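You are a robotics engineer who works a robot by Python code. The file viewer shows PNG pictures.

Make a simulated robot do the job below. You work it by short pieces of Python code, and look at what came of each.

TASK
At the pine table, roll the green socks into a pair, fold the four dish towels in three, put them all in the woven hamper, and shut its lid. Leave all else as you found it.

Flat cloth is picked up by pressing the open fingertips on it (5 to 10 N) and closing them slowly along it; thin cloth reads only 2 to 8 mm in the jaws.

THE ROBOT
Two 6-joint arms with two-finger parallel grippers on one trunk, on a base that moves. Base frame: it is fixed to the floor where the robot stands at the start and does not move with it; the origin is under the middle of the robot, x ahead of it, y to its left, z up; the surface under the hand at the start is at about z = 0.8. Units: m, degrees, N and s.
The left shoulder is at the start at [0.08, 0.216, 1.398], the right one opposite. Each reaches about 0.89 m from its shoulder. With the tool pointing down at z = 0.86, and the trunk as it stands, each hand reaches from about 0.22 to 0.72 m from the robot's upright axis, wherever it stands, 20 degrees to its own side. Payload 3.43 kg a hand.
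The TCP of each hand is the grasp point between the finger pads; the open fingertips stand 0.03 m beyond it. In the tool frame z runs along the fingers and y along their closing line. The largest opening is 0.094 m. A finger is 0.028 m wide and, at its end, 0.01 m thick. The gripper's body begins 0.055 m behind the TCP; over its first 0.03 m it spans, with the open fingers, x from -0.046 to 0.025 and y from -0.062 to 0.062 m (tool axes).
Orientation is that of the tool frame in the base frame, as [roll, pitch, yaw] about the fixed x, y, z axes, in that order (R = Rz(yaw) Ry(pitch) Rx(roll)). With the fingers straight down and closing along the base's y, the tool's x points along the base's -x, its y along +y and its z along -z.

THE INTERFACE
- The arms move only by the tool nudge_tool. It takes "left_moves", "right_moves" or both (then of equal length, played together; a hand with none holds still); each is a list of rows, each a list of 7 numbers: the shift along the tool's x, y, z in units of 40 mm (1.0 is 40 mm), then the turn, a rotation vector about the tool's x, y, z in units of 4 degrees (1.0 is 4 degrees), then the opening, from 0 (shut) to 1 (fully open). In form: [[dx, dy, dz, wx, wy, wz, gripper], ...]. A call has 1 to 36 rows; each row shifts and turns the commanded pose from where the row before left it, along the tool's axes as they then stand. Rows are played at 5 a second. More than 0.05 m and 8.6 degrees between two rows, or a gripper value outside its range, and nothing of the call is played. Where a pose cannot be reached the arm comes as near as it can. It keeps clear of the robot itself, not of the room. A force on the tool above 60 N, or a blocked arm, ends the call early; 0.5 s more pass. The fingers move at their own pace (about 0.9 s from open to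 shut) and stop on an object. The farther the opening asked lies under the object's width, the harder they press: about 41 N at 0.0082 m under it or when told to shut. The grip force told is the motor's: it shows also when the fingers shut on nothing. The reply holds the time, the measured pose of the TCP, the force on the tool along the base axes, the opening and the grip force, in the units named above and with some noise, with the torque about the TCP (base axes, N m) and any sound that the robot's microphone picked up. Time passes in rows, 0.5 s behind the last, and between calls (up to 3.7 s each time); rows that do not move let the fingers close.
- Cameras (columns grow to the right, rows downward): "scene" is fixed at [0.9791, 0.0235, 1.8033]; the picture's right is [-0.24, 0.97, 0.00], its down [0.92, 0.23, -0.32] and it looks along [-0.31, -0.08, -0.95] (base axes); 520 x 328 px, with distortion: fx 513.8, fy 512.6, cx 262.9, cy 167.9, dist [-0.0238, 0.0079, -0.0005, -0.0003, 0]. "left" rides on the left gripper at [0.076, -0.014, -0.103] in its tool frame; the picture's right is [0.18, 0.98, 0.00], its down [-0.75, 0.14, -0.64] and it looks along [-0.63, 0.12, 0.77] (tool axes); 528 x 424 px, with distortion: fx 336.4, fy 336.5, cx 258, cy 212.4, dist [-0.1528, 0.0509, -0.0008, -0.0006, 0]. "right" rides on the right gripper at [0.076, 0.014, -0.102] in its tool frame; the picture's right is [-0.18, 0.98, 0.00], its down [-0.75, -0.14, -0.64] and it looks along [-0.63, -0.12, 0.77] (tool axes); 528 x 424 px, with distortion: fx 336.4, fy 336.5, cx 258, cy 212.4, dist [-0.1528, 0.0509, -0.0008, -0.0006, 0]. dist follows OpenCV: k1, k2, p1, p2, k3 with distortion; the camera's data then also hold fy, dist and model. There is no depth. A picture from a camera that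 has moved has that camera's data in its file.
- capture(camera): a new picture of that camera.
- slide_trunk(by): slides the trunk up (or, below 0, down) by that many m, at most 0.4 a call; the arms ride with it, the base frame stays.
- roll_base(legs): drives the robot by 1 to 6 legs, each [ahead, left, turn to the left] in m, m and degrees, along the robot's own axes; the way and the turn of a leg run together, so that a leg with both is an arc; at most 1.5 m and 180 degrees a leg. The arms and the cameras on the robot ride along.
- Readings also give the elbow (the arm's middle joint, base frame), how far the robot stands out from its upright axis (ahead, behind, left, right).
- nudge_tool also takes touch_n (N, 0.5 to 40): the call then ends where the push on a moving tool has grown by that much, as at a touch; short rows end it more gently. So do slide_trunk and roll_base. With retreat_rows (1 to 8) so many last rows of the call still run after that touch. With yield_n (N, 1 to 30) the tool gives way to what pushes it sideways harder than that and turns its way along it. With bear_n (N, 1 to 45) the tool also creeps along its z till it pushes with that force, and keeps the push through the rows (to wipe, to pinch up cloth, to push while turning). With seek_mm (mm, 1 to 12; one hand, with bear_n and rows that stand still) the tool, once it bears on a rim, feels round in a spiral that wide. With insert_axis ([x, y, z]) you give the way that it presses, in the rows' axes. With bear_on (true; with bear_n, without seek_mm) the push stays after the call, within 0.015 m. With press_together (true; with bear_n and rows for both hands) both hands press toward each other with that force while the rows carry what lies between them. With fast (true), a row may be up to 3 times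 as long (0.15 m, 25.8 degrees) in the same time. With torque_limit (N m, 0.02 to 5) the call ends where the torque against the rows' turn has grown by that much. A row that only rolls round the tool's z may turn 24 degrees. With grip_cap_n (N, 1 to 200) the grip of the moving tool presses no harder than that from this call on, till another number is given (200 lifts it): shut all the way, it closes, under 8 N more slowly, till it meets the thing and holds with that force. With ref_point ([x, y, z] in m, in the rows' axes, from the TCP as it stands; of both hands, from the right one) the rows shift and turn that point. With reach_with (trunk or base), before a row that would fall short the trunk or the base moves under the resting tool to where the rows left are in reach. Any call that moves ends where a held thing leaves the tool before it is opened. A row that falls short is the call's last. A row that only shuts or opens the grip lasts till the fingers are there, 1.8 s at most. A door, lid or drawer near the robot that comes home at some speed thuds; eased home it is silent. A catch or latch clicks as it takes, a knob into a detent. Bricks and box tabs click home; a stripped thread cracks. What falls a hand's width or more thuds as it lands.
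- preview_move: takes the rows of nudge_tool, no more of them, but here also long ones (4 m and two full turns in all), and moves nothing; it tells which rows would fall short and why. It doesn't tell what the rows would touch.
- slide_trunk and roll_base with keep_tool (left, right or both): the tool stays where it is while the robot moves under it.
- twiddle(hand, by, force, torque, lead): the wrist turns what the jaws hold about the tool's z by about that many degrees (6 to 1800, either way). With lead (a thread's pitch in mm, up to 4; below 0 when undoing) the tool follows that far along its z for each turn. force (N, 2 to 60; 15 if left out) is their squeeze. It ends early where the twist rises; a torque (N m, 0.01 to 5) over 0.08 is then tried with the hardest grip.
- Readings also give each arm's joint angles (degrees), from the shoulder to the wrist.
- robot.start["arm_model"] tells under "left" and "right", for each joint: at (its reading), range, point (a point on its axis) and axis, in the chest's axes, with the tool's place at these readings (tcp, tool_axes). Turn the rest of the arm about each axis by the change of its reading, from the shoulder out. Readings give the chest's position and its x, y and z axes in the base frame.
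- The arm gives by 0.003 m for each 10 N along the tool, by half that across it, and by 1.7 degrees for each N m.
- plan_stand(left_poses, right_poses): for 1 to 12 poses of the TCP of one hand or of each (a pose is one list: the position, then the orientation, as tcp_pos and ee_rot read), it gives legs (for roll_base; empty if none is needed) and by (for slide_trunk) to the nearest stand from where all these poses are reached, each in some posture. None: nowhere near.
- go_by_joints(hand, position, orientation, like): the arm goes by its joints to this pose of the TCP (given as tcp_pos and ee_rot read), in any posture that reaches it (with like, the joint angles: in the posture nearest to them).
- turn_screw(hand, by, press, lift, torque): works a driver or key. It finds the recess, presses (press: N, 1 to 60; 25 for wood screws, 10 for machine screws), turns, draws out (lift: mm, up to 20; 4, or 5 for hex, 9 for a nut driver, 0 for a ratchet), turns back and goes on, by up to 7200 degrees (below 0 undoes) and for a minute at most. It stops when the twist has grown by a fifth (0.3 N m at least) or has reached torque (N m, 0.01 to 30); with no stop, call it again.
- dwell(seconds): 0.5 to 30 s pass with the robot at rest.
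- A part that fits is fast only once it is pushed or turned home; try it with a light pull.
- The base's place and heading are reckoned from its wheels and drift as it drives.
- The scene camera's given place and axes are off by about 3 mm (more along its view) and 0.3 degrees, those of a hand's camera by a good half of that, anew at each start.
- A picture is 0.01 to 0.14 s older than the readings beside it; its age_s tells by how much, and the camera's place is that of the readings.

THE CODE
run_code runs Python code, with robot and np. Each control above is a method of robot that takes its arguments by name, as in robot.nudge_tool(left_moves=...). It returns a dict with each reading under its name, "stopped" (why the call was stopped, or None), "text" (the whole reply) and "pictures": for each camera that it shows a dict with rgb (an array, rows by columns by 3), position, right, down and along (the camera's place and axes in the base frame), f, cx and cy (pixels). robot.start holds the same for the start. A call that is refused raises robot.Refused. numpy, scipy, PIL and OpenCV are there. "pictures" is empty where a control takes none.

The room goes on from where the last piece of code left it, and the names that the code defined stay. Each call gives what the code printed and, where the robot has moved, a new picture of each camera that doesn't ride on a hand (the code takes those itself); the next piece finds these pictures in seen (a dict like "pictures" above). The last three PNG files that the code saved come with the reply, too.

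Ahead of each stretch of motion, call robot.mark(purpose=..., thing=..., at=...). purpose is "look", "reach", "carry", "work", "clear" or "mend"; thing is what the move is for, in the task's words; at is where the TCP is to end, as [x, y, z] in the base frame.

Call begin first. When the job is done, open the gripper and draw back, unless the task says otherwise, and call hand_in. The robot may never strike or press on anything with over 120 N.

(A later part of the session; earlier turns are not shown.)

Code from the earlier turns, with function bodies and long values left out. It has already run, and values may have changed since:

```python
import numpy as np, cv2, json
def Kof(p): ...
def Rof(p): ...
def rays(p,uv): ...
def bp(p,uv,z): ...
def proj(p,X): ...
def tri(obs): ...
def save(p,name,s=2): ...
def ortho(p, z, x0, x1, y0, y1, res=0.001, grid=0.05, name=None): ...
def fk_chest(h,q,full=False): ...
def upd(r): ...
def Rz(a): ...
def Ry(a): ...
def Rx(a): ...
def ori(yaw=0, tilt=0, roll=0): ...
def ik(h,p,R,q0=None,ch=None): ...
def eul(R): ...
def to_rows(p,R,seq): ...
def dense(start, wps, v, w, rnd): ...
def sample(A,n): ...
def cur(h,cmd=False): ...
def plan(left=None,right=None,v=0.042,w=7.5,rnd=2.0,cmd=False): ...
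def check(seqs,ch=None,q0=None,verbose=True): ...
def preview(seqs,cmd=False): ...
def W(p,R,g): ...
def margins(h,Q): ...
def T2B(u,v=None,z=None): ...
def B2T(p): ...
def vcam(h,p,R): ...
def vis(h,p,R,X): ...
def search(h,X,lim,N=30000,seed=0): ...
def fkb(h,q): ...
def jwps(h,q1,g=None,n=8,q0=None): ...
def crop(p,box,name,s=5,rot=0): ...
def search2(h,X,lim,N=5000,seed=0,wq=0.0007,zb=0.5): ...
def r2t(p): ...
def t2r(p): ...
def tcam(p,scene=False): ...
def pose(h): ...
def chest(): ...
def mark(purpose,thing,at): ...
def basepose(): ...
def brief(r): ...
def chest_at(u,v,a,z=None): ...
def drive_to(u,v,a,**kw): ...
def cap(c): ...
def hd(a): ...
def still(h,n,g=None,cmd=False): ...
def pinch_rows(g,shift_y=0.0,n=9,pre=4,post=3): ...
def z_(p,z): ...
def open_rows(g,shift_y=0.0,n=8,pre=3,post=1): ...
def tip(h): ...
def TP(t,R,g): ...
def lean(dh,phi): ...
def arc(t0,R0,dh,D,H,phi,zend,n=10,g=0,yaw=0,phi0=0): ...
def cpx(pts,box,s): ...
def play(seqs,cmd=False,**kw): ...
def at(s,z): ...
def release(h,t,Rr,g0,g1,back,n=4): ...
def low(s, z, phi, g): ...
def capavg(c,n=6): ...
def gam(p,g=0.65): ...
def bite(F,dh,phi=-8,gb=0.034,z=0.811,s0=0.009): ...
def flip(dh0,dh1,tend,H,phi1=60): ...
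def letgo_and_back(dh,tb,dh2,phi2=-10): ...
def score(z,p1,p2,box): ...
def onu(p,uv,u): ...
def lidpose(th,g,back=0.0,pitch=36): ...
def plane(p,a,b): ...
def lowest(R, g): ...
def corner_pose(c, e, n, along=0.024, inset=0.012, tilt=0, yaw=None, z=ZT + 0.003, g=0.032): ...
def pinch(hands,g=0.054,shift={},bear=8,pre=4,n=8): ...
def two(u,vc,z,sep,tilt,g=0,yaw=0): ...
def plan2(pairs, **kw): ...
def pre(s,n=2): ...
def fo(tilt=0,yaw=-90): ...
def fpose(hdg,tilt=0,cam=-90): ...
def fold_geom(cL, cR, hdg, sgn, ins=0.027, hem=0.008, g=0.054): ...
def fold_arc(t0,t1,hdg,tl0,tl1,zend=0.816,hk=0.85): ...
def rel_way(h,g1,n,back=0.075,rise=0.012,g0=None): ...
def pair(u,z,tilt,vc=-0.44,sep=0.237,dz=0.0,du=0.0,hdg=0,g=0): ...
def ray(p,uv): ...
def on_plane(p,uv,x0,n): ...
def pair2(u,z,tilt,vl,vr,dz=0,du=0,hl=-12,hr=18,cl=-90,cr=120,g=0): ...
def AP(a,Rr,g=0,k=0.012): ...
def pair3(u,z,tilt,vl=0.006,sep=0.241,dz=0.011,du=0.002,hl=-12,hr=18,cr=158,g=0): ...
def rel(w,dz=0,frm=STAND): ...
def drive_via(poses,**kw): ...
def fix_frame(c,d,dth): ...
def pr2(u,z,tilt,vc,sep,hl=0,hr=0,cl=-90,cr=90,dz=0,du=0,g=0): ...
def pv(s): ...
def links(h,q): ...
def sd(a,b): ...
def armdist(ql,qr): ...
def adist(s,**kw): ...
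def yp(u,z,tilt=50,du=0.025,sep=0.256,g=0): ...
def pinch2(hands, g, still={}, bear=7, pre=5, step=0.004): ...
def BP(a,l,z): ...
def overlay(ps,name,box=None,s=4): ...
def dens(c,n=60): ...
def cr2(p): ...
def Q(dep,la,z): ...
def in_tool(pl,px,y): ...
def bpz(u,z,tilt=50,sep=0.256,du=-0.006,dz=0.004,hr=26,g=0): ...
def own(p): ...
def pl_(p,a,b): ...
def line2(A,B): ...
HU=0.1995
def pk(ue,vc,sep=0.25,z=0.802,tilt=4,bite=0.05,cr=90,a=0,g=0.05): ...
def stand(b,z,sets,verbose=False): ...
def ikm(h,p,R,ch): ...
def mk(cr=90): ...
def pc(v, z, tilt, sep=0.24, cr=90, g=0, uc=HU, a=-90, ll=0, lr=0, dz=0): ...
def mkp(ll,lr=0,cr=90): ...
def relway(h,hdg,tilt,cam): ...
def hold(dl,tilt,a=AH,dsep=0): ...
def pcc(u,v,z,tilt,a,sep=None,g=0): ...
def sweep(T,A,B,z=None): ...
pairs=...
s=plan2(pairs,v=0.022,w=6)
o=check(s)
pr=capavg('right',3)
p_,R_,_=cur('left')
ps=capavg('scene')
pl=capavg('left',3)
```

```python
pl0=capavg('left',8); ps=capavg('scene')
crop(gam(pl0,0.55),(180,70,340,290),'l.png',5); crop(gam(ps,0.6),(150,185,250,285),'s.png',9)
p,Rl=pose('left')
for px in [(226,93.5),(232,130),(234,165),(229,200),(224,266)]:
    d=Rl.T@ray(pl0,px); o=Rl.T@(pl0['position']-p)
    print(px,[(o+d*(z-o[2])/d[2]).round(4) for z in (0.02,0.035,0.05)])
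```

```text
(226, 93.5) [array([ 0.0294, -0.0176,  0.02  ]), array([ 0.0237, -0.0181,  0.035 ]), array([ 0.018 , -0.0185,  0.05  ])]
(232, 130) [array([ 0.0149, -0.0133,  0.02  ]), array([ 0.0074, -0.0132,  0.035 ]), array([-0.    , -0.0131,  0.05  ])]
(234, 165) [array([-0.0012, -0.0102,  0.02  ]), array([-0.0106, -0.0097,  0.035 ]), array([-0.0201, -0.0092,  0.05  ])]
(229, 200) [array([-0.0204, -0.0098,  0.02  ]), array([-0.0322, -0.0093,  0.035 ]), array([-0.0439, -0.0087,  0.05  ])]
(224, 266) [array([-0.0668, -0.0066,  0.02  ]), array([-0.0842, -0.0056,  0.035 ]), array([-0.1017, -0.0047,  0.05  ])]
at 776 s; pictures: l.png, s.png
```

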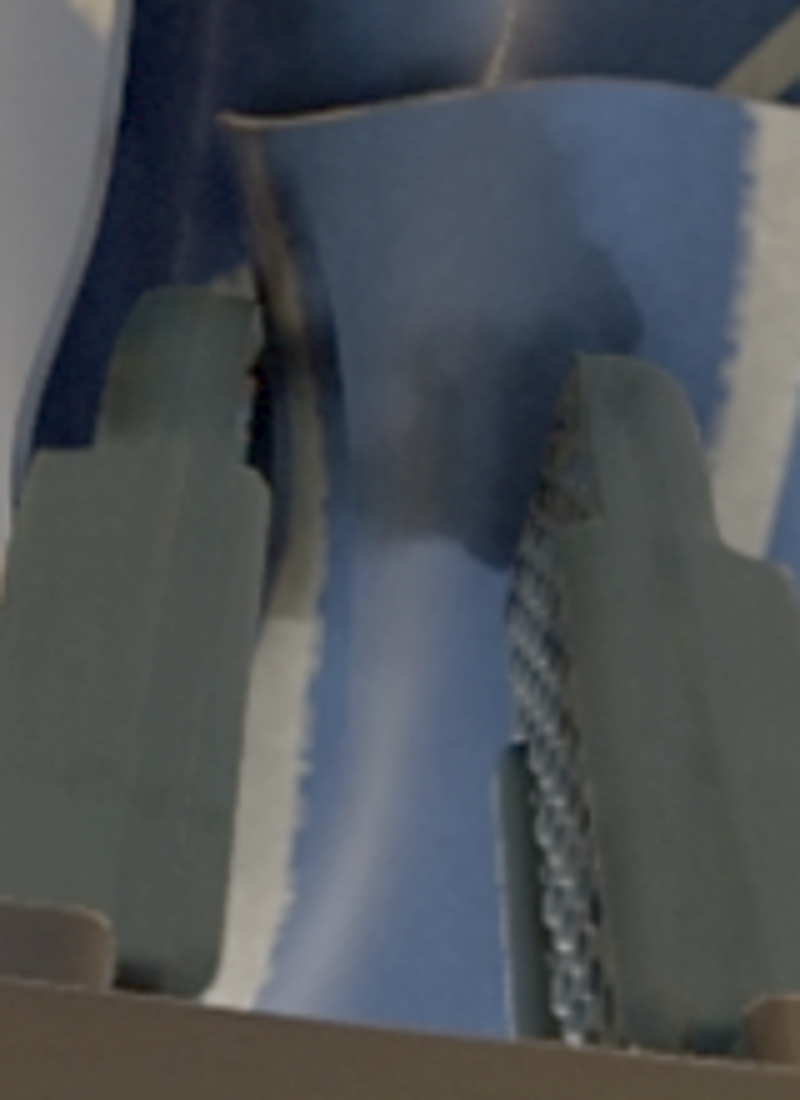

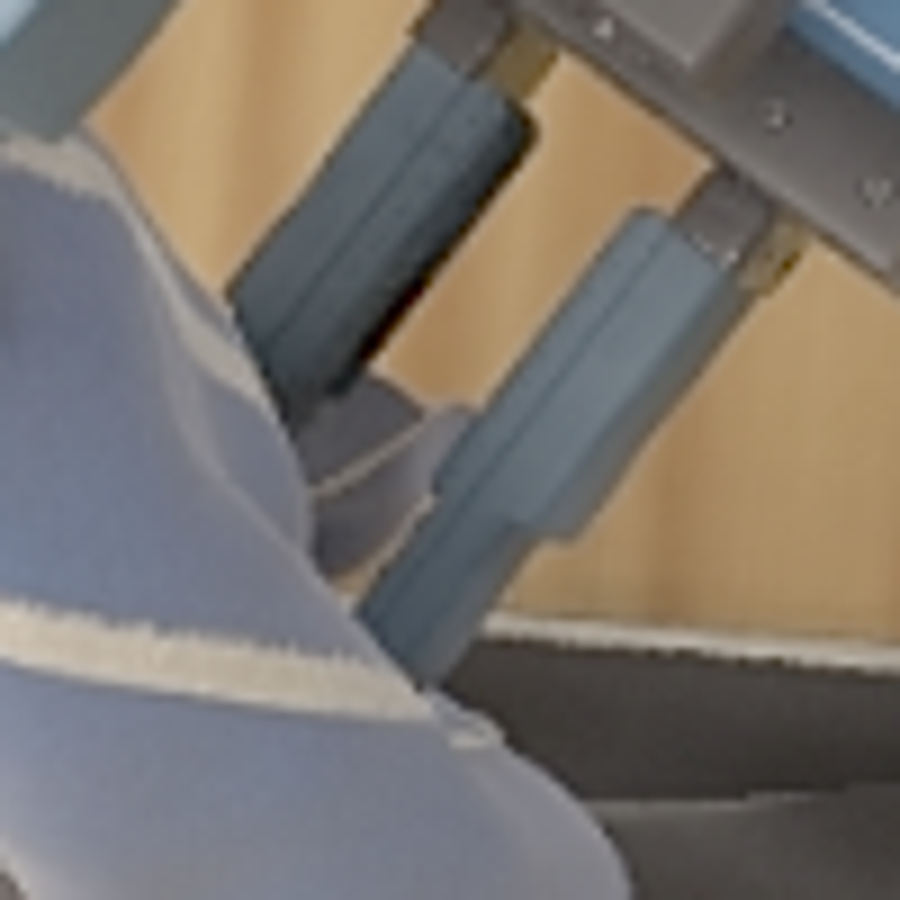

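```python
p,Rl=pose('left'); g0=0.0264
It=tip('left')-Rl[:,1]*g0/2   # inner fingertip (pad side)
print(It)
def QI(hdg,adv,gg,dz=0,side=0,tilt=82):
    Rm=ori(hdg,tilt); return TP(It+hd(hdg)*adv+hd(hdg+90)*(side+gg/2)+[0,0,dz],Rm,gg/0.094)
for H in (-5,5,15):
    wp=[QI((H-33)/2,0.002,0.028),QI(H,0.006,0.030),QI(H,0.022,0.030,-0.002,0.004)]
    s=plan(left=wp,v=0.006,w=5,rnd=1.2); check(s); print(adist(s),pv(s))
```

```text
[ 0.329  -0.4223  1.1611]
left 10 rows; worst err 0.0000 at 9 qmin [-30.  16.   0.  87. -58. -48.   2.] qmax [-18.  23.   0.  98.  -3. -32.  53.] end [-29.  23.   0.  87. -57. -47.  53.]
[0.159, 0.148, 0.139, 0.13, 0.123, 0.116, 0.114, 0.117, 0.12, 0.121] every row is in reach
left 12 rows; worst err 0.0000 at 9 qmin [-34.  16.   0.  81. -68. -58.   2.] qmax [-18.  26.   0.  98.  -3. -32.  63.] end [-32.  26.   0.  81. -68. -57.  63.]
[0.159, 0.148, 0.138, 0.13, 0.122, 0.115, 0.108, 0.103, 0.101, 0.103, 0.106, 0.107] every row is in reach
left 14 rows; worst err 0.0000 at 11 qmin [-36.  16.   0.  73. -75. -69.   2.] qmax [-18.  31.   0.  98.  -3. -32.  71.] end [-35.  31.   0.  73. -75. -67.  71.]
[0.158, 0.148, 0.138, 0.129, 0.121, 0.114, 0.108, 0.102, 0.096, 0.09, 0.088, 0.09, 0.093, 0.094] every row is in reach
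at 776 s; pictures: scene
```

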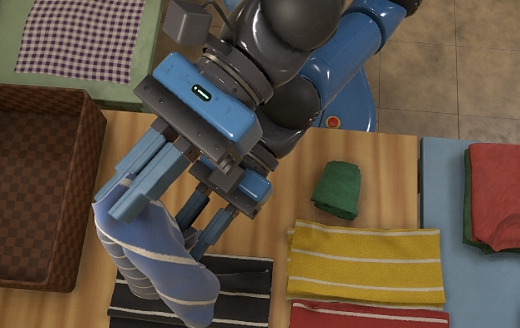

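```python
pR,RR,_=cur('right'); tR=tip('right')
def both(H,dr,sh,adv,gg,dz=0,side=0):
    sh=np.array(sh,float); L=QI(H,adv,gg,dz,side); L=(L[0]+sh,L[1],L[2])
    M=Rz(dr); c=np.array([It[0],It[1],0])
    return L,(M@(pR-c)+c+sh,M@RR,0)
for H,dr,sh in [(-5,-12,(0.06,0,0)),(0,-10,(0.08,0.0,0)),(0,-10,(0.06,0.05,0)),(0,-10,(0.07,0.02,0.04)),(5,0,(0.09,0.03,0))]:
    sh=np.array(sh)
    prs=[both((H-33)/2,dr/2,sh*0.6,0.002,0.028),both(H,dr,sh,0.006,0.030),both(H,dr,sh,0.022,0.030,-0.002,0.004)]
    s=plan2(prs,v=0.008,w=4,rnd=1.5); check(s); print(H,dr,sh,min(adist(s)),pv(s))
```

```text
left 12 rows; worst err 0.0000 at 7 qmin [-25.  16.   0.  75. -58. -42.  -1.] qmax [-18.  30.   0.  97.   0. -31.  56.] end [-24.  30.   0.  75. -58. -41.  56.]
right 12 rows; worst err 0.0000 at 7 qmin [ -34.   47.    0.   59.  -73.  -77. -140.] qmax [ -34.   61.    0.   89.  -61.  -75. -121.] end [ -34.   61.    0.   59.  -73.  -77. -121.]
-5 -12 [0.06 0.   0.  ] 0.15 every row is in reach
left 14 rows; worst err 0.0000 at 8 qmin [-26.  16.   0.  67. -65. -45.  -1.] qmax [-18.  35.   0.  97.   1. -31.  64.] end [-25.  35.   0.  67. -65. -44.  64.]
right 14 rows; worst err 0.0000 at 0 qmin [ -34.   47.    0.   53.  -72.  -75. -140.] qmax [ -34.   64.    0.   90.  -61.  -73. -119.] end [ -34.   64.    0.   53.  -72.  -74. -119.]
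0 -10 [0.08 0.   0.  ] 0.152 every row is in reach
left 14 rows; worst err 0.0000 at 8 qmin [-23.  16.   0.  81. -58. -45.  -1.] qmax [-17.  26.   0.  98.   1. -32.  55.] end [-22.  26.   0.  81. -58. -44.  55.]
right 14 rows; worst err 0.0000 at 0 qmin [ -38.   47.    0.   53.  -75.  -78. -140.] qmax [ -35.   64.    0.   90.  -61.  -75. -118.] end [ -38.   64.    0.   53.  -75.  -78. -118.]
0 -10 [0.06 0.05 0.  ] 0.153 every row is in reach
left 15 rows; worst err 0.0000 at 10 qmin [-25.  16.   0.  78. -56. -48.  -1.] qmax [-18.  32.   0.  98.   1. -32.  52.] end [-24.  32.   0.  78. -56. -47.  52.]
right 15 rows; worst err 0.0000 at 0 qmin [ -35.   47.    0.   54.  -72.  -76. -141.] qmax [ -35.   67.    0.   90.  -61.  -75. -123.] end [ -35.   67.    0.   54.  -72.  -76. -123.]
0 -10 [0.07 0.02 0.04] 0.147 every row is in reach
left 16 rows; worst err 0.0000 at 11 qmin [-24.  16.   0.  67. -67. -48.  -1.] qmax [-18.  35.   0.  98.   1. -31.  66.] end [-23.  35.   0.  67. -67. -47.  66.]
right 16 rows; worst err 0.0000 at 13 qmin [ -34.   47.    0.   60.  -65.  -75. -141.] qmax [ -34.   61.    0.   90.  -61.  -67. -125.] end [ -34.   61.    0.   60.  -65.  -67. -125.]
5 0 [0.09 0.03 0.  ] 0.154 every row is in reach
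at 776 s; pictures: scene
```

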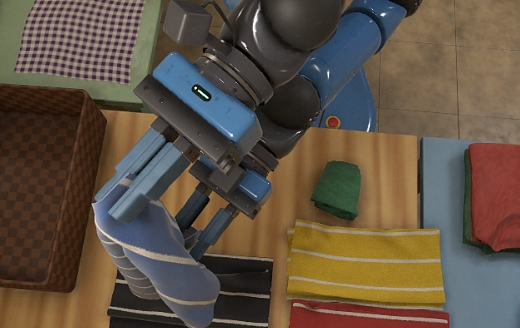

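```python
sh=np.array([0.06,0.025,0]);H=0;dr=-10
prs=[both((H-33)/2,dr/2,sh*0.6,0.003,0.028),both(H,dr,sh,0.007,0.030,side=0.002)]
s=plan2(prs,v=0.007,w=3.5,rnd=2.5); print(min(adist(s)))
r=play(s)
ps=capavg('scene');pl=capavg('left',5)
save(gam(pl,0.6),'l.png',2); save(ps,'s.png',2)
```

```text
0.15
t 778.8 stopped: None
  left [ 0.366  -0.3798  1.1656] z [ 0.99 -0.   -0.14] y [ 0.    1.   -0.01] F [-0.6 -3.7 -1.8] gap 0.0293 gf 0.2 q [-25, 27, 0, 80, -60, -46, 57]
  right [ 0.3828 -0.3859  1.3968] z [ 0.67 -0.73 -0.14] y [-0.74 -0.67 -0.04] F [-0.8 -0.2 -2.9] gap 0.0064 gf 11.1 q [-36, 62, 0, 58, -73, -77, -121]
  base [ -0.362  -0.241 -14.2  ] chest z 1.4405
  | stops so far: 1
at 780 s; pictures: scene, l.png, s.png
```

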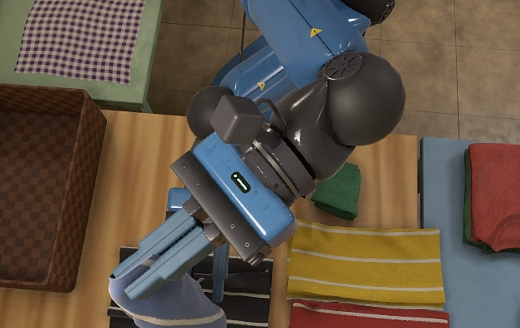

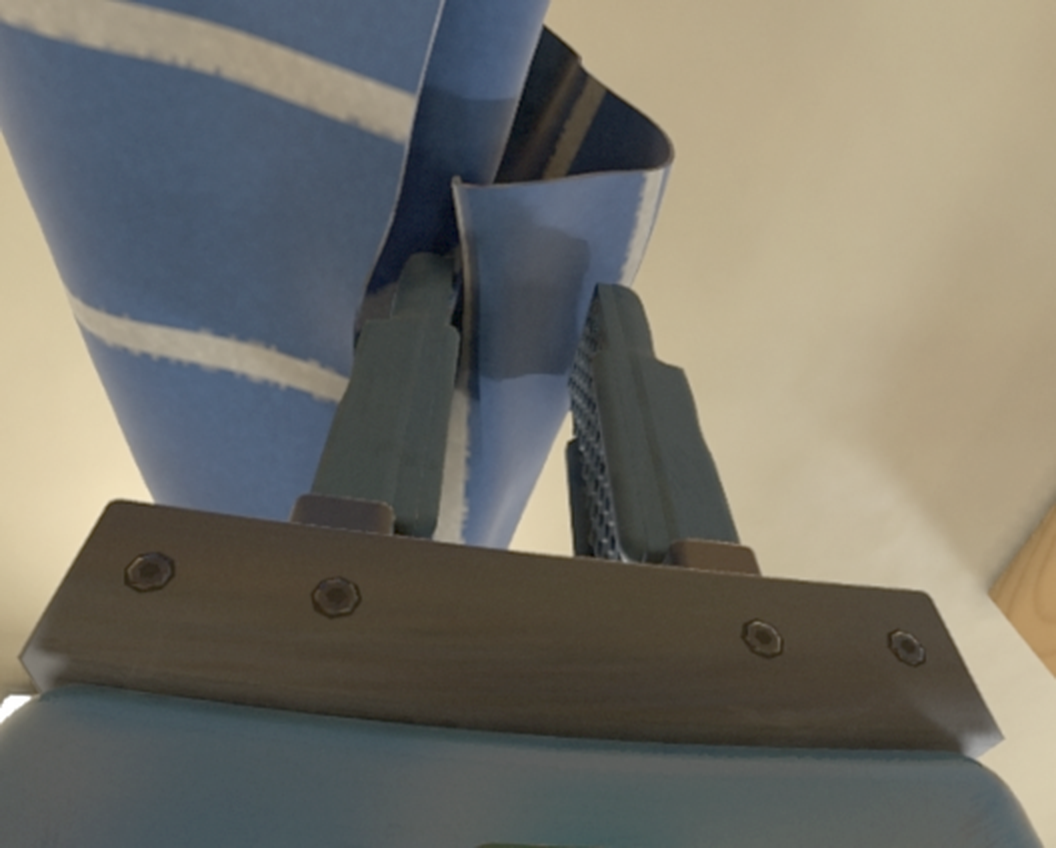

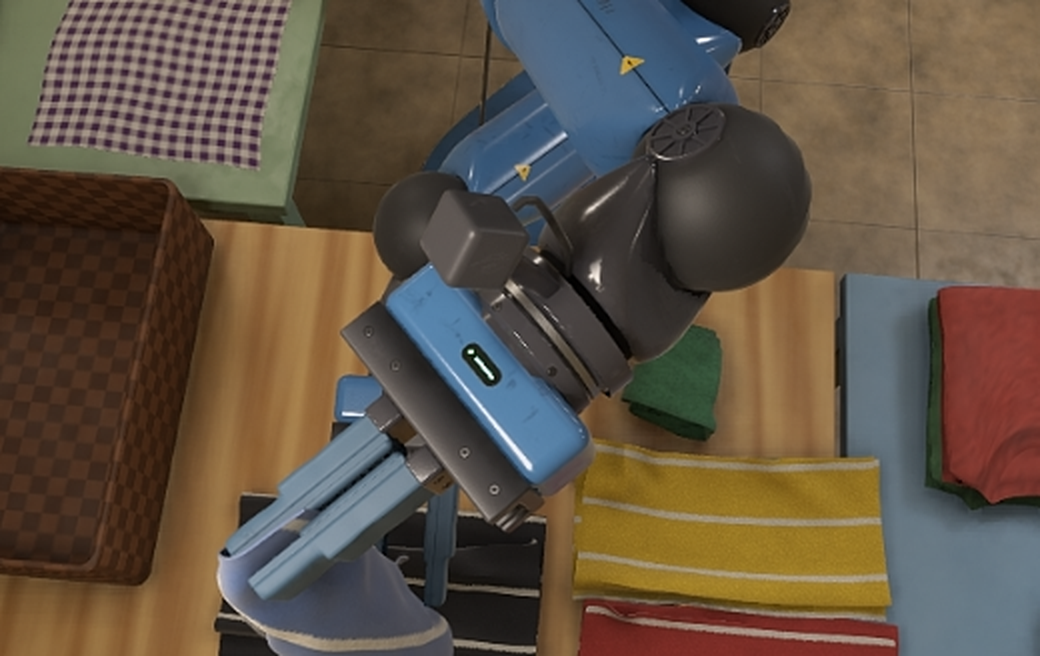

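```python
pl1=capavg('left',8)
crop(gam(pl1,0.5),(180,70,340,290),'l.png',5)
```

```text
at 780 s; pictures: l.png
```

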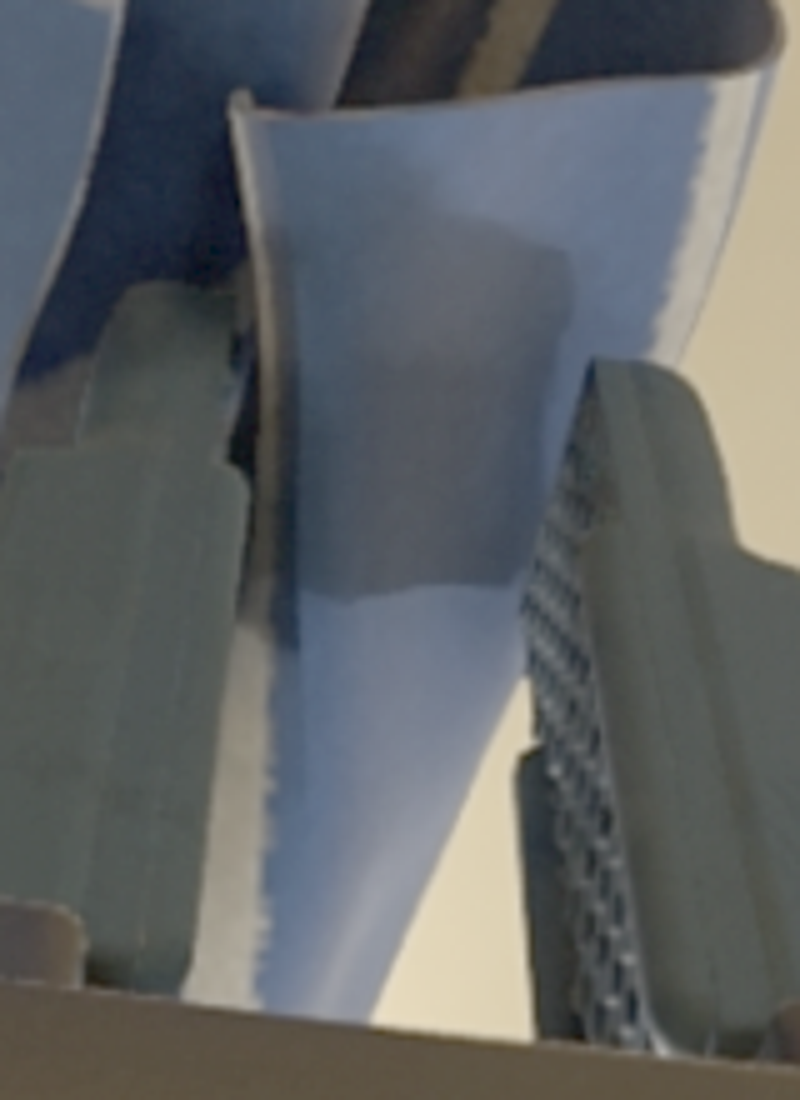

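```python
t0=tip('left'); Rl=pose('left')[1]
s=plan(left=[TP(t0+[0.018,0.001,-0.005],Rl,0.030/0.094)],v=0.005,rnd=1.2)
r=play(s)
pl2=capavg('left',8)
crop(gam(pl2,0.5),(170,20,360,290),'l.png',4)
```

```text
t 781.4 stopped: None
  left [ 0.3839 -0.3789  1.1598] z [ 0.99 -0.   -0.14] y [ 0.    1.   -0.01] F [ 0.3 -5.1 -0.5] gap 0.0293 gf 0.1 q [-24, 29, 0, 76, -62, -44, 59]
  right [ 0.383  -0.3861  1.3968] z [ 0.67 -0.73 -0.14] y [-0.74 -0.67 -0.04] F [-0.8 -0.2 -3.1] gap 0.0064 gf 10.1 q [-36, 62, 0, 58, -73, -76, -121]
  base [ -0.362  -0.241 -14.2  ] chest z 1.4405
  | stops so far: 1
at 784 s; pictures: scene, l.png
```

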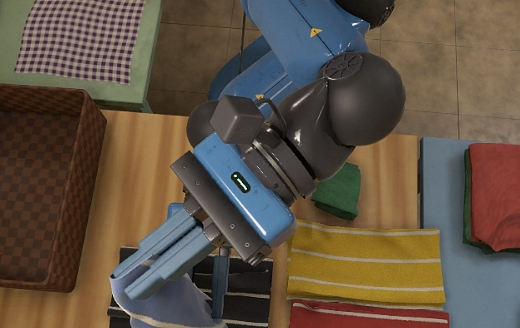

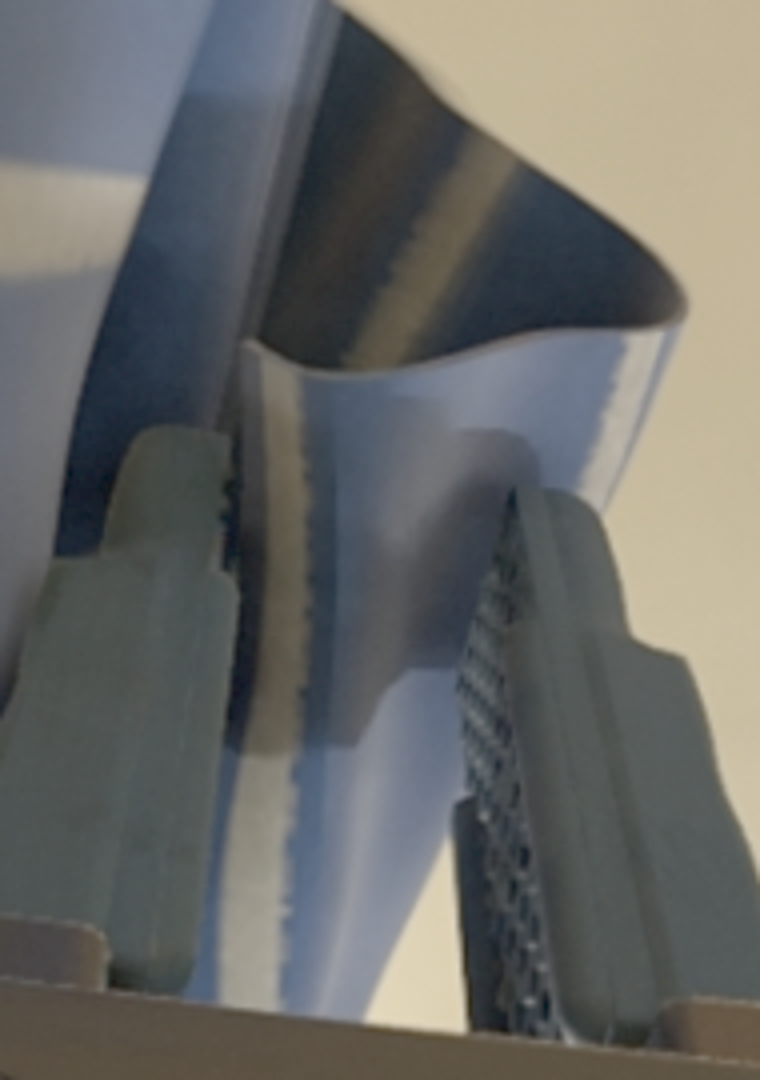

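```python
p_,R_,_=cur('left')
r=play({'left':[(p_,R_,gg/0.094) for gg in (0.036,0.042,0.048,0.048)]})
pl3=capavg('left',8)
crop(gam(pl3,0.5),(150,20,380,290),'l.png',4)
```

```text
t 790.0 stopped: None
  left [ 0.3839 -0.3789  1.1603] z [ 0.99 -0.   -0.14] y [ 0.    1.   -0.01] F [ 0.3 -4.4 -1.2] gap 0.0484 gf 0.1 q [-24, 29, 0, 76, -61, -44, 59]
  right [ 0.3829 -0.3861  1.3969] z [ 0.67 -0.73 -0.14] y [-0.74 -0.67 -0.04] F [-0.9 -0.2 -3. ] gap 0.0064 gf 10.8 q [-36, 62, 0, 58, -73, -76, -121]
  base [ -0.362  -0.241 -14.2  ] chest z 1.4405
  | stops so far: 1
at 792 s; pictures: scene, l.png
```

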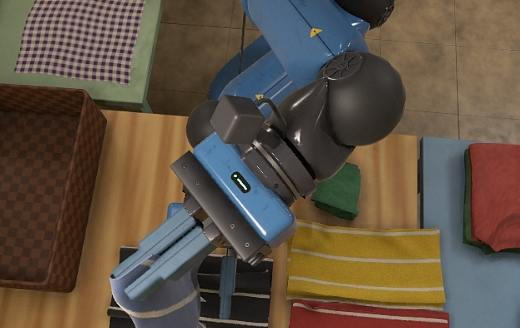

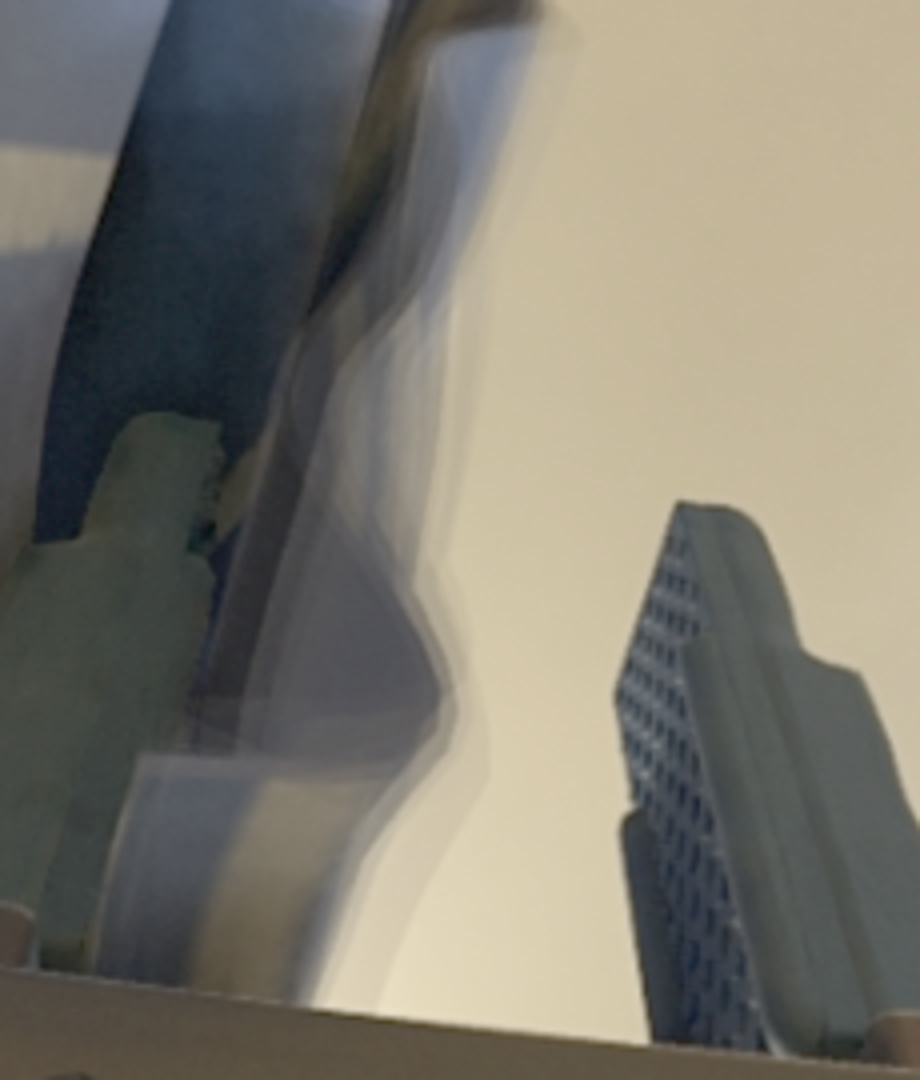

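```python
pl3=capavg('left',4); ps=capavg('scene',4)
save(gam(pl3,0.55),'l.png',2); crop(gam(ps,0.6),(90,190,260,328),'s.png',6)
```

```text
at 792 s; pictures: l.png, s.png
```

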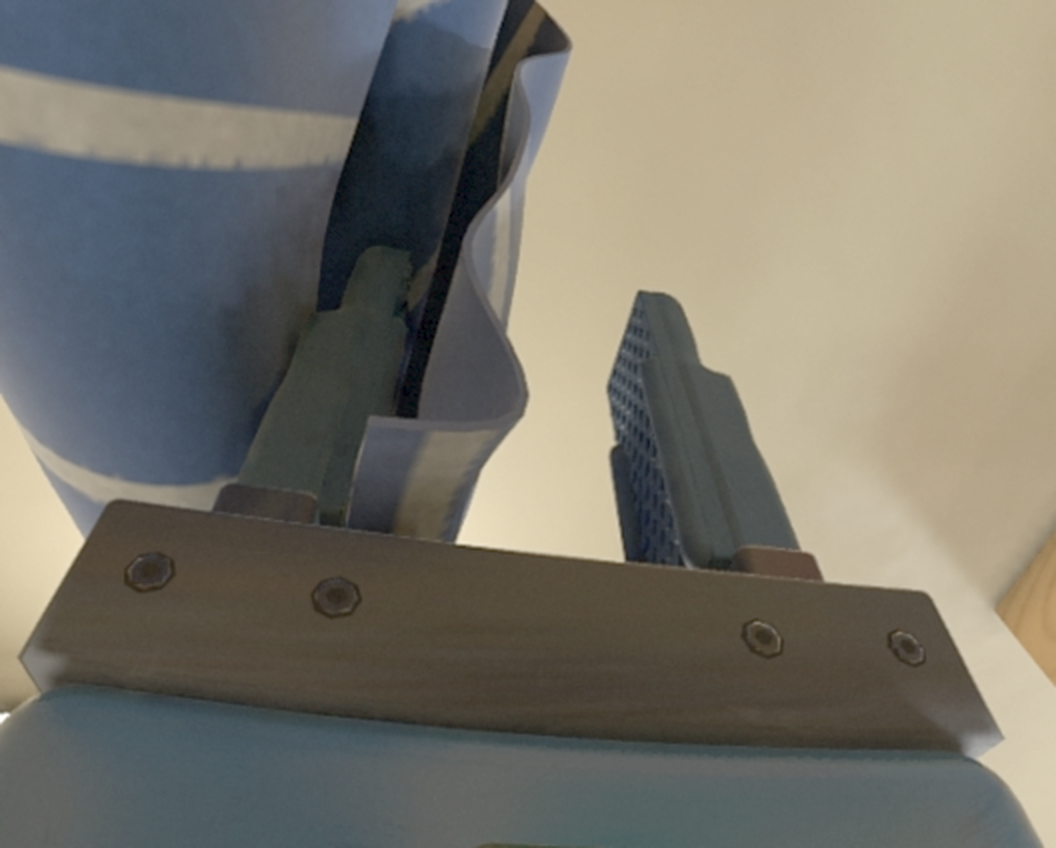

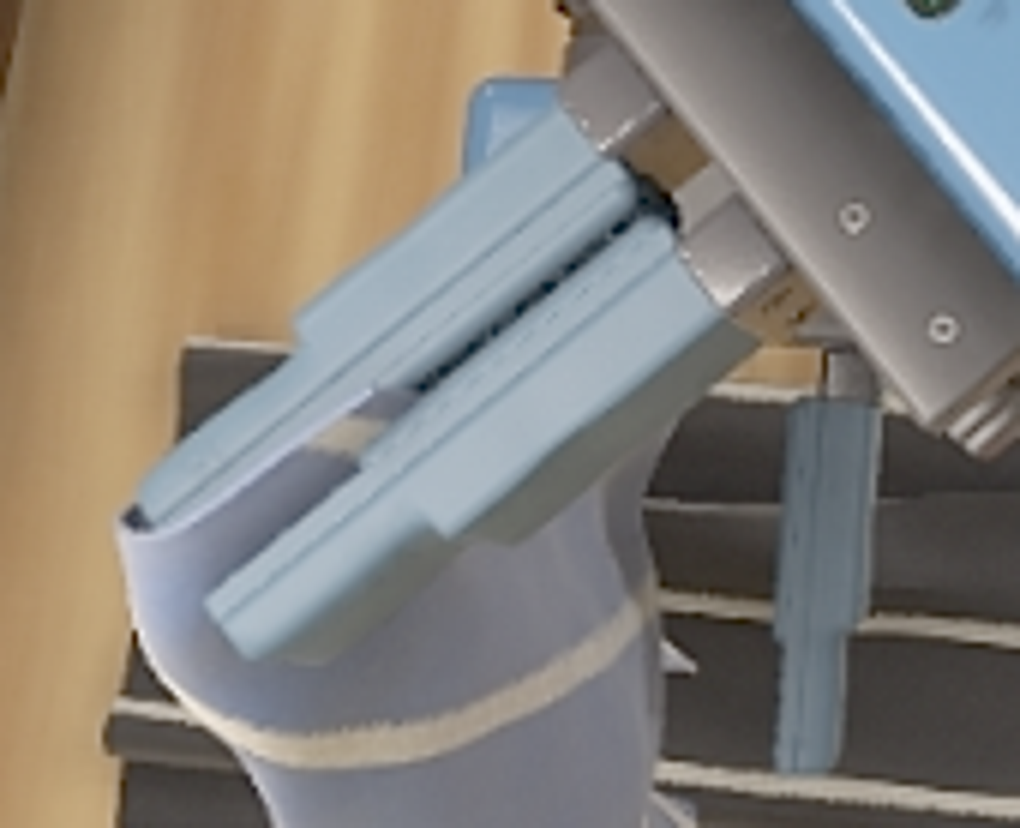

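```python
t0=tip('left'); Rl=pose('left')[1]; zf=Rl[:,2]; yf=Rl[:,1]
wp=[TP(t0-0.012*zf-0.009*yf+[0,0,-0.002],Rl,0.026/0.094),TP(t0-0.040*zf-0.009*yf+[0,0,-0.006],Rl,0.015/0.094)]
s=plan(left=wp,v=0.005,rnd=1.2); print(min(adist(s)))
r=play(s)
pl3=capavg('left',4)
crop(gam(pl3,0.5),(150,20,380,290),'l.png',4)
```

```text
0.159
t 794.7 stopped: None
  left [ 0.3438 -0.3878  1.1592] z [ 0.99 -0.   -0.14] y [ 0.    1.   -0.01] F [ 2.9 -2.9 -1.6] gap 0.0145 gf 0.0 q [-28, 25, 0, 82, -62, -48, 58]
  right [ 0.3828 -0.3859  1.397 ] z [ 0.67 -0.73 -0.14] y [-0.74 -0.67 -0.04] F [-0.8 -0.1 -3. ] gap 0.0064 gf 9.9 q [-36, 62, 0, 58, -73, -76, -121]
  base [ -0.362  -0.241 -14.2  ] chest z 1.4405
  | stops so far: 1
at 796 s; pictures: scene, l.png
```

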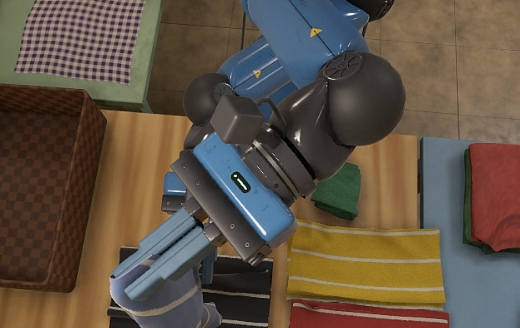

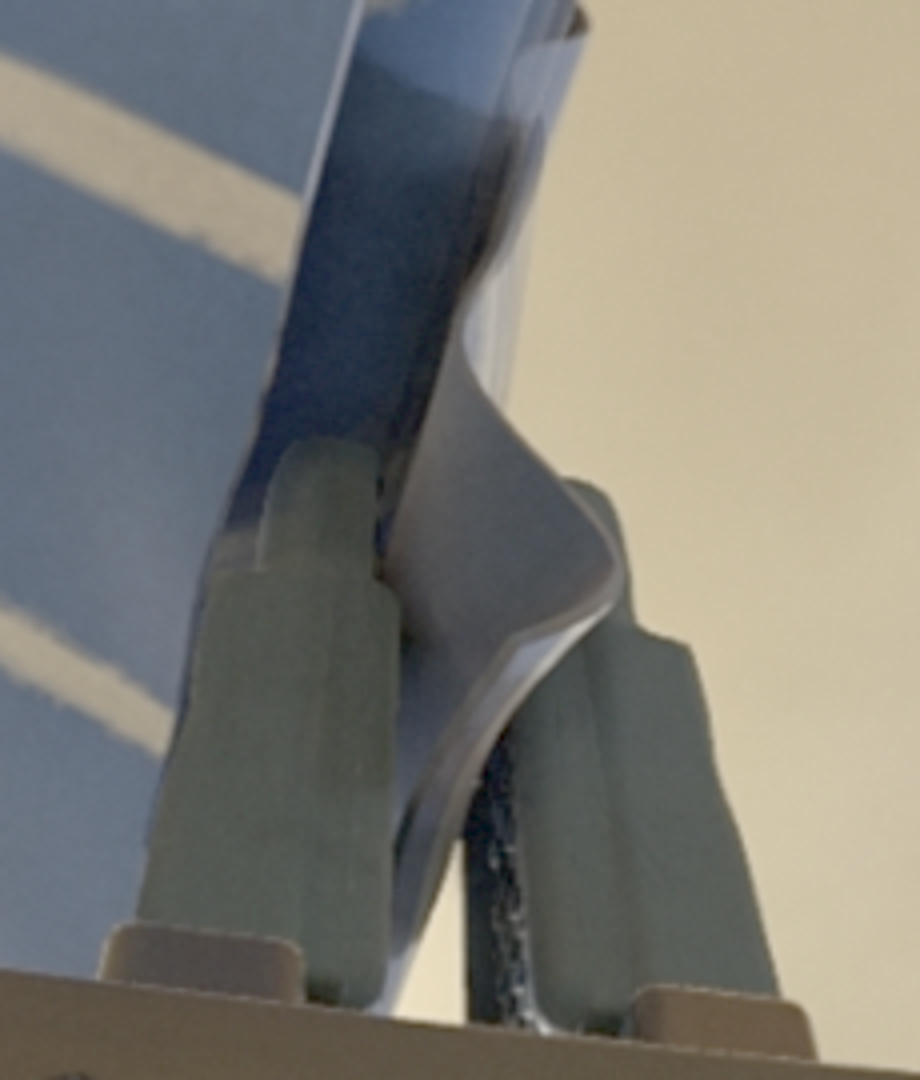

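```python
t0=tip('left')
wp=[TP(t0-0.026*zf+0.002*yf+[0,0,-0.009],Rl,0.018/0.094)]
s=plan(left=wp,v=0.005,rnd=1.2); print(min(adist(s)))
r=play(s)
pl4=capavg('left',4)
crop(gam(pl4,0.5),(150,20,380,290),'l.png',4); crop(gam(capavg('scene',3),0.6),(90,190,260,328),'s.png',6)
```

```text
0.158
t 797.5 stopped: None
  left [ 0.3182 -0.3856  1.1536] z [ 0.99 -0.   -0.13] y [ 0.    1.   -0.01] F [ 2.8 -3.7  0.4] gap 0.0174 gf 0.1 q [-29, 22, 0, 87, -63, -50, 59]
  right [ 0.3828 -0.3859  1.397 ] z [ 0.67 -0.73 -0.14] y [-0.74 -0.67 -0.04] F [-0.8 -0.2 -3. ] gap 0.0064 gf 10.6 q [-36, 62, 0, 58, -73, -76, -121]
  base [ -0.362  -0.241 -14.2  ] chest z 1.4405
  | stops so far: 1
at 798 s; pictures: scene, l.png, s.png
```

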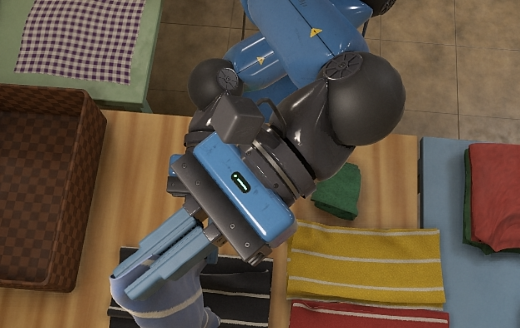

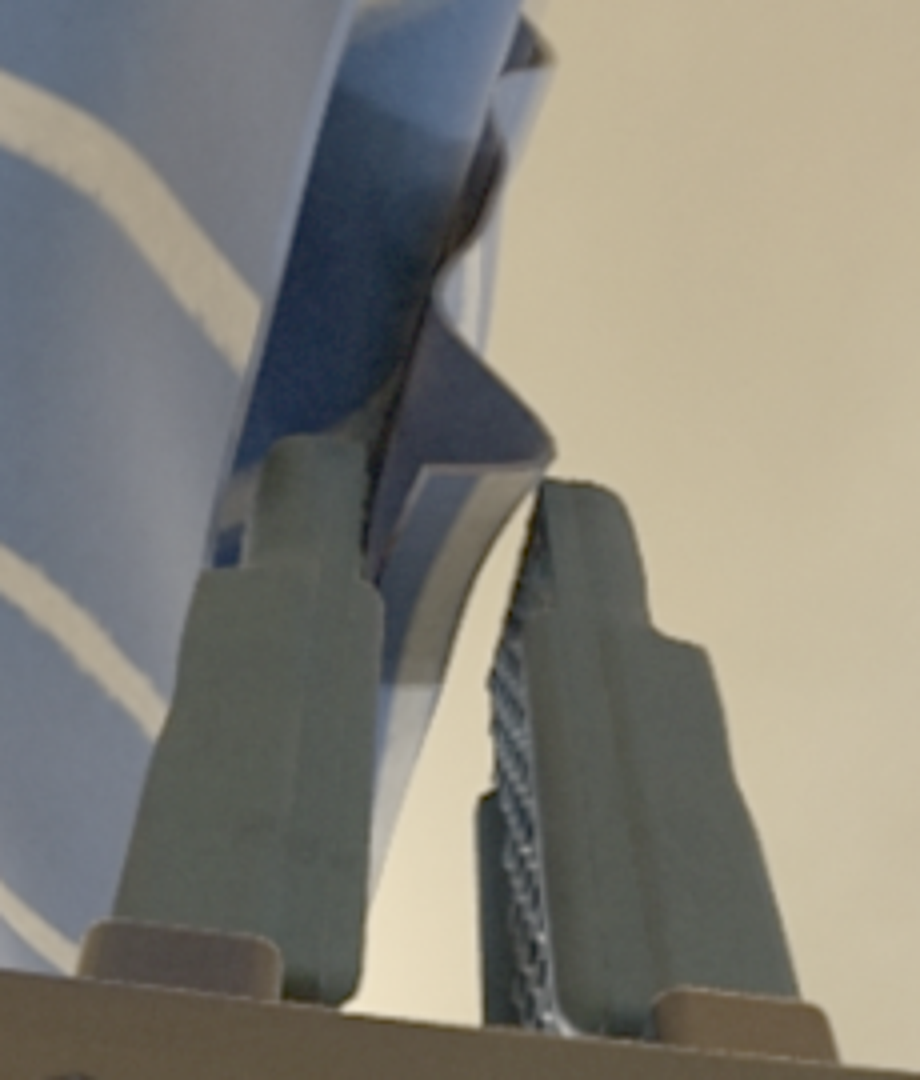

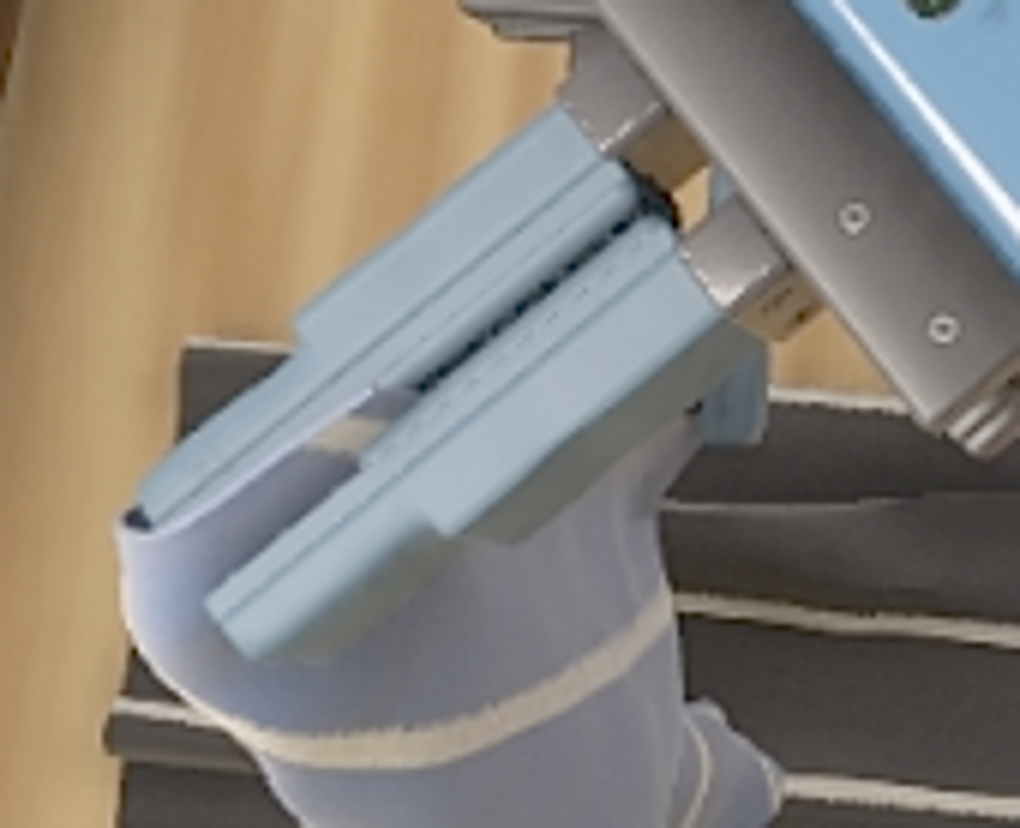

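```python
t0=tip('left')
seq=[TP(t0-0.001*zf+[0,0,-0.001],Rl,0.012/0.094)]*2+[TP(t0-0.002*zf+[0,0,-0.002],Rl,0)]*5
r=play({'left':seq})
pl4=capavg('left',4)
crop(gam(pl4,0.5),(150,20,380,290),'l.png',4)
```

```text
t 799.9 stopped: None
  left [ 0.3168 -0.3859  1.1522] z [ 0.99 -0.   -0.14] y [ 0.    1.   -0.01] F [ 2.7 -3.8  1.1] gap 0.0023 gf 6.0 q [-30, 21, 0, 87, -62, -51, 58]
  right [ 0.3829 -0.3861  1.3969] z [ 0.67 -0.73 -0.14] y [-0.74 -0.67 -0.04] F [-0.8 -0.2 -3.1] gap 0.0064 gf 10.2 q [-36, 62, 0, 58, -73, -76, -121]
  base [ -0.362  -0.241 -14.2  ] chest z 1.4405
  | stops so far: 1
at 801 s; pictures: scene, l.png
```

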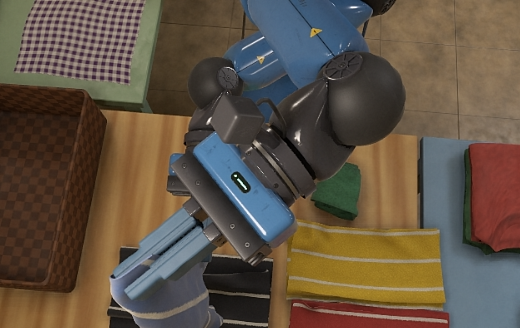

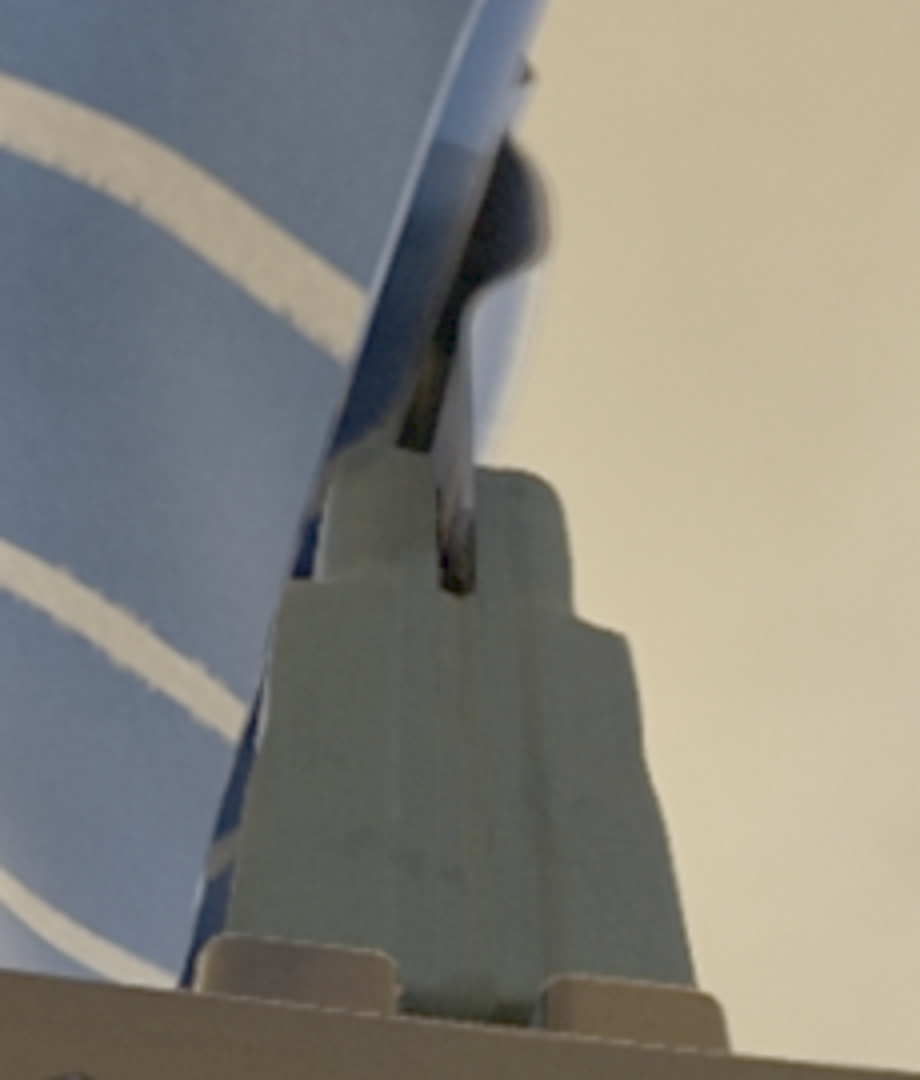

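```python
c=robot.capture(camera='left'); print({k:v for k,v in c.items() if 'finger' in k or 'time' in k})
vc=-0.425
print(tip('left'),tip('right'))
pairs=[(TP([0.345,-0.325,1.190],fpose(0,74,-30),0),TP([0.380,-0.450,1.378],fpose(-35,72,150),0)),
       (TP([0.325,-0.298,1.255],fpose(0,61,-62),0),TP([0.335,-0.505,1.340],fpose(-16,60,118),0)),
       (TP([0.275,vc+0.117,1.285],fpose(0,50,-90),0),TP([0.285,vc-0.117,1.277],fpose(0,50,90),0))]
s=plan2(pairs,v=0.022,w=6)
check(s); print(adist(s)); print(pv(s))
print([round(float(np.linalg.norm((a[0]+0.03*a[1][:,2])-(b[0]+0.03*b[1][:,2]))),3) for a,b in zip(s['left'],s['right'])])
```

```text
{}
[ 0.3465 -0.3859  1.1479] [ 0.4029 -0.4081  1.3928]
left 18 rows; worst err 0.0000 at 14 qmin [ -29.   20.    0.   88.  -61. -108.  -73.] qmax [-21.  36.   0. 118. -29. -51.  55.] end [ -24.   36.    0.  118.  -30. -108.  -73.]
right 18 rows; worst err 0.0000 at 13 qmin [ -36.   38.    0.   60.  -71.  -99. -121.] qmax [ -5.  61.   0. 110.   7. -77. -95.] end [ -5.  38.   0. 110.   7. -99. -95.]
[0.153, 0.14, 0.129, 0.119, 0.11, 0.104, 0.101, 0.102, 0.109, 0.122, 0.138, 0.155, 0.17, 0.183, 0.198, 0.213, 0.228, 0.233]
every row is in reach
[0.249, 0.242, 0.235, 0.231, 0.228, 0.227, 0.223, 0.218, 0.216, 0.216, 0.219, 0.222, 0.223, 0.223, 0.225, 0.228, 0.232, 0.234]
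at 801 s; pictures: scene
```

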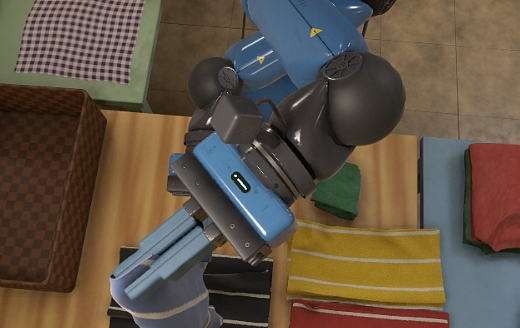

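```python
SEP=0.236
Bs=(-0.24,-0.33,-58)
T=pcc(0.235,-0.32,1.375,66,-30)
pairs=[(TP([0.350,-0.310,1.205],fpose(-20,78,-25),0),TP([0.350,-0.420,1.400],fpose(-38,78,155),0)),
       (TP([0.335,-0.245,1.285],fpose(-28,72,-58),0),TP([0.265,-0.425,1.395],fpose(-30,72,122),0)),T]
s=plan2(pairs,v=0.022,w=6)
o=check(s); print(adist(s)); print(pv(s))
print([round(float(np.linalg.norm((a[0]+0.03*a[1][:,2])-(b[0]+0.03*b[1][:,2]))),3) for a,b in zip(s['left'],s['right'])])
print(stand(Bs,1.44,{'z':[pcc(HU,-0.82,1.37,66,-90),pcc(HU,-0.87,1.25,55,-90),pcc(HU,-0.72,1.09,38,-90),pcc(HU,-0.885,0.945,35,-90),pcc(HU,-0.773,0.83,20,-90)]},verbose=True))
```

```text
left 19 rows; worst err 0.0000 at 7 qmin [ -29.   15.    0.   89.  -60. -102.  -94.] qmax [  5.  36.   0. 132.  19. -44.  55.] end [   5.   36.    0.  132.   19. -102.  -94.]
right 19 rows; worst err 0.0000 at 13 qmin [ -40.   37.    0.   60.  -72. -105. -121.] qmax [-35.  61.   0. 128. -48. -77. -77.] end [ -40.   37.    0.  128.  -51. -105.  -77.]
[0.154, 0.145, 0.138, 0.134, 0.134, 0.141, 0.149, 0.156, 0.165, 0.176, 0.189, 0.203, 0.213, 0.214, 0.216, 0.22, 0.226, 0.232, 0.235]
every row is in reach
[0.249, 0.241, 0.234, 0.229, 0.226, 0.224, 0.221, 0.216, 0.214, 0.213, 0.215, 0.218, 0.221, 0.219, 0.22, 0.223, 0.227, 0.233, 0.236]
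z [  14   44    0  107   41  -93 -110] [ -47   45    0  105  -68 -105  -60] 0.215
z [   8   40    0   94   32  -87 -117] [ -38   37    0  100  -53 -104  -49] 0.203
z [  17   21    0  105   28  -98 -128] [ -50   24    0  100  -41 -112  -28] 0.179
z [   3   39    0   50   22  -61 -132] [-31  28   0  69 -31 -81 -27] 0.193
z [   7   32    0   46   14  -63 -134] [-37  25   0  58 -19 -76 -18] 0.189
[3]
at 801 s; pictures: scene
```

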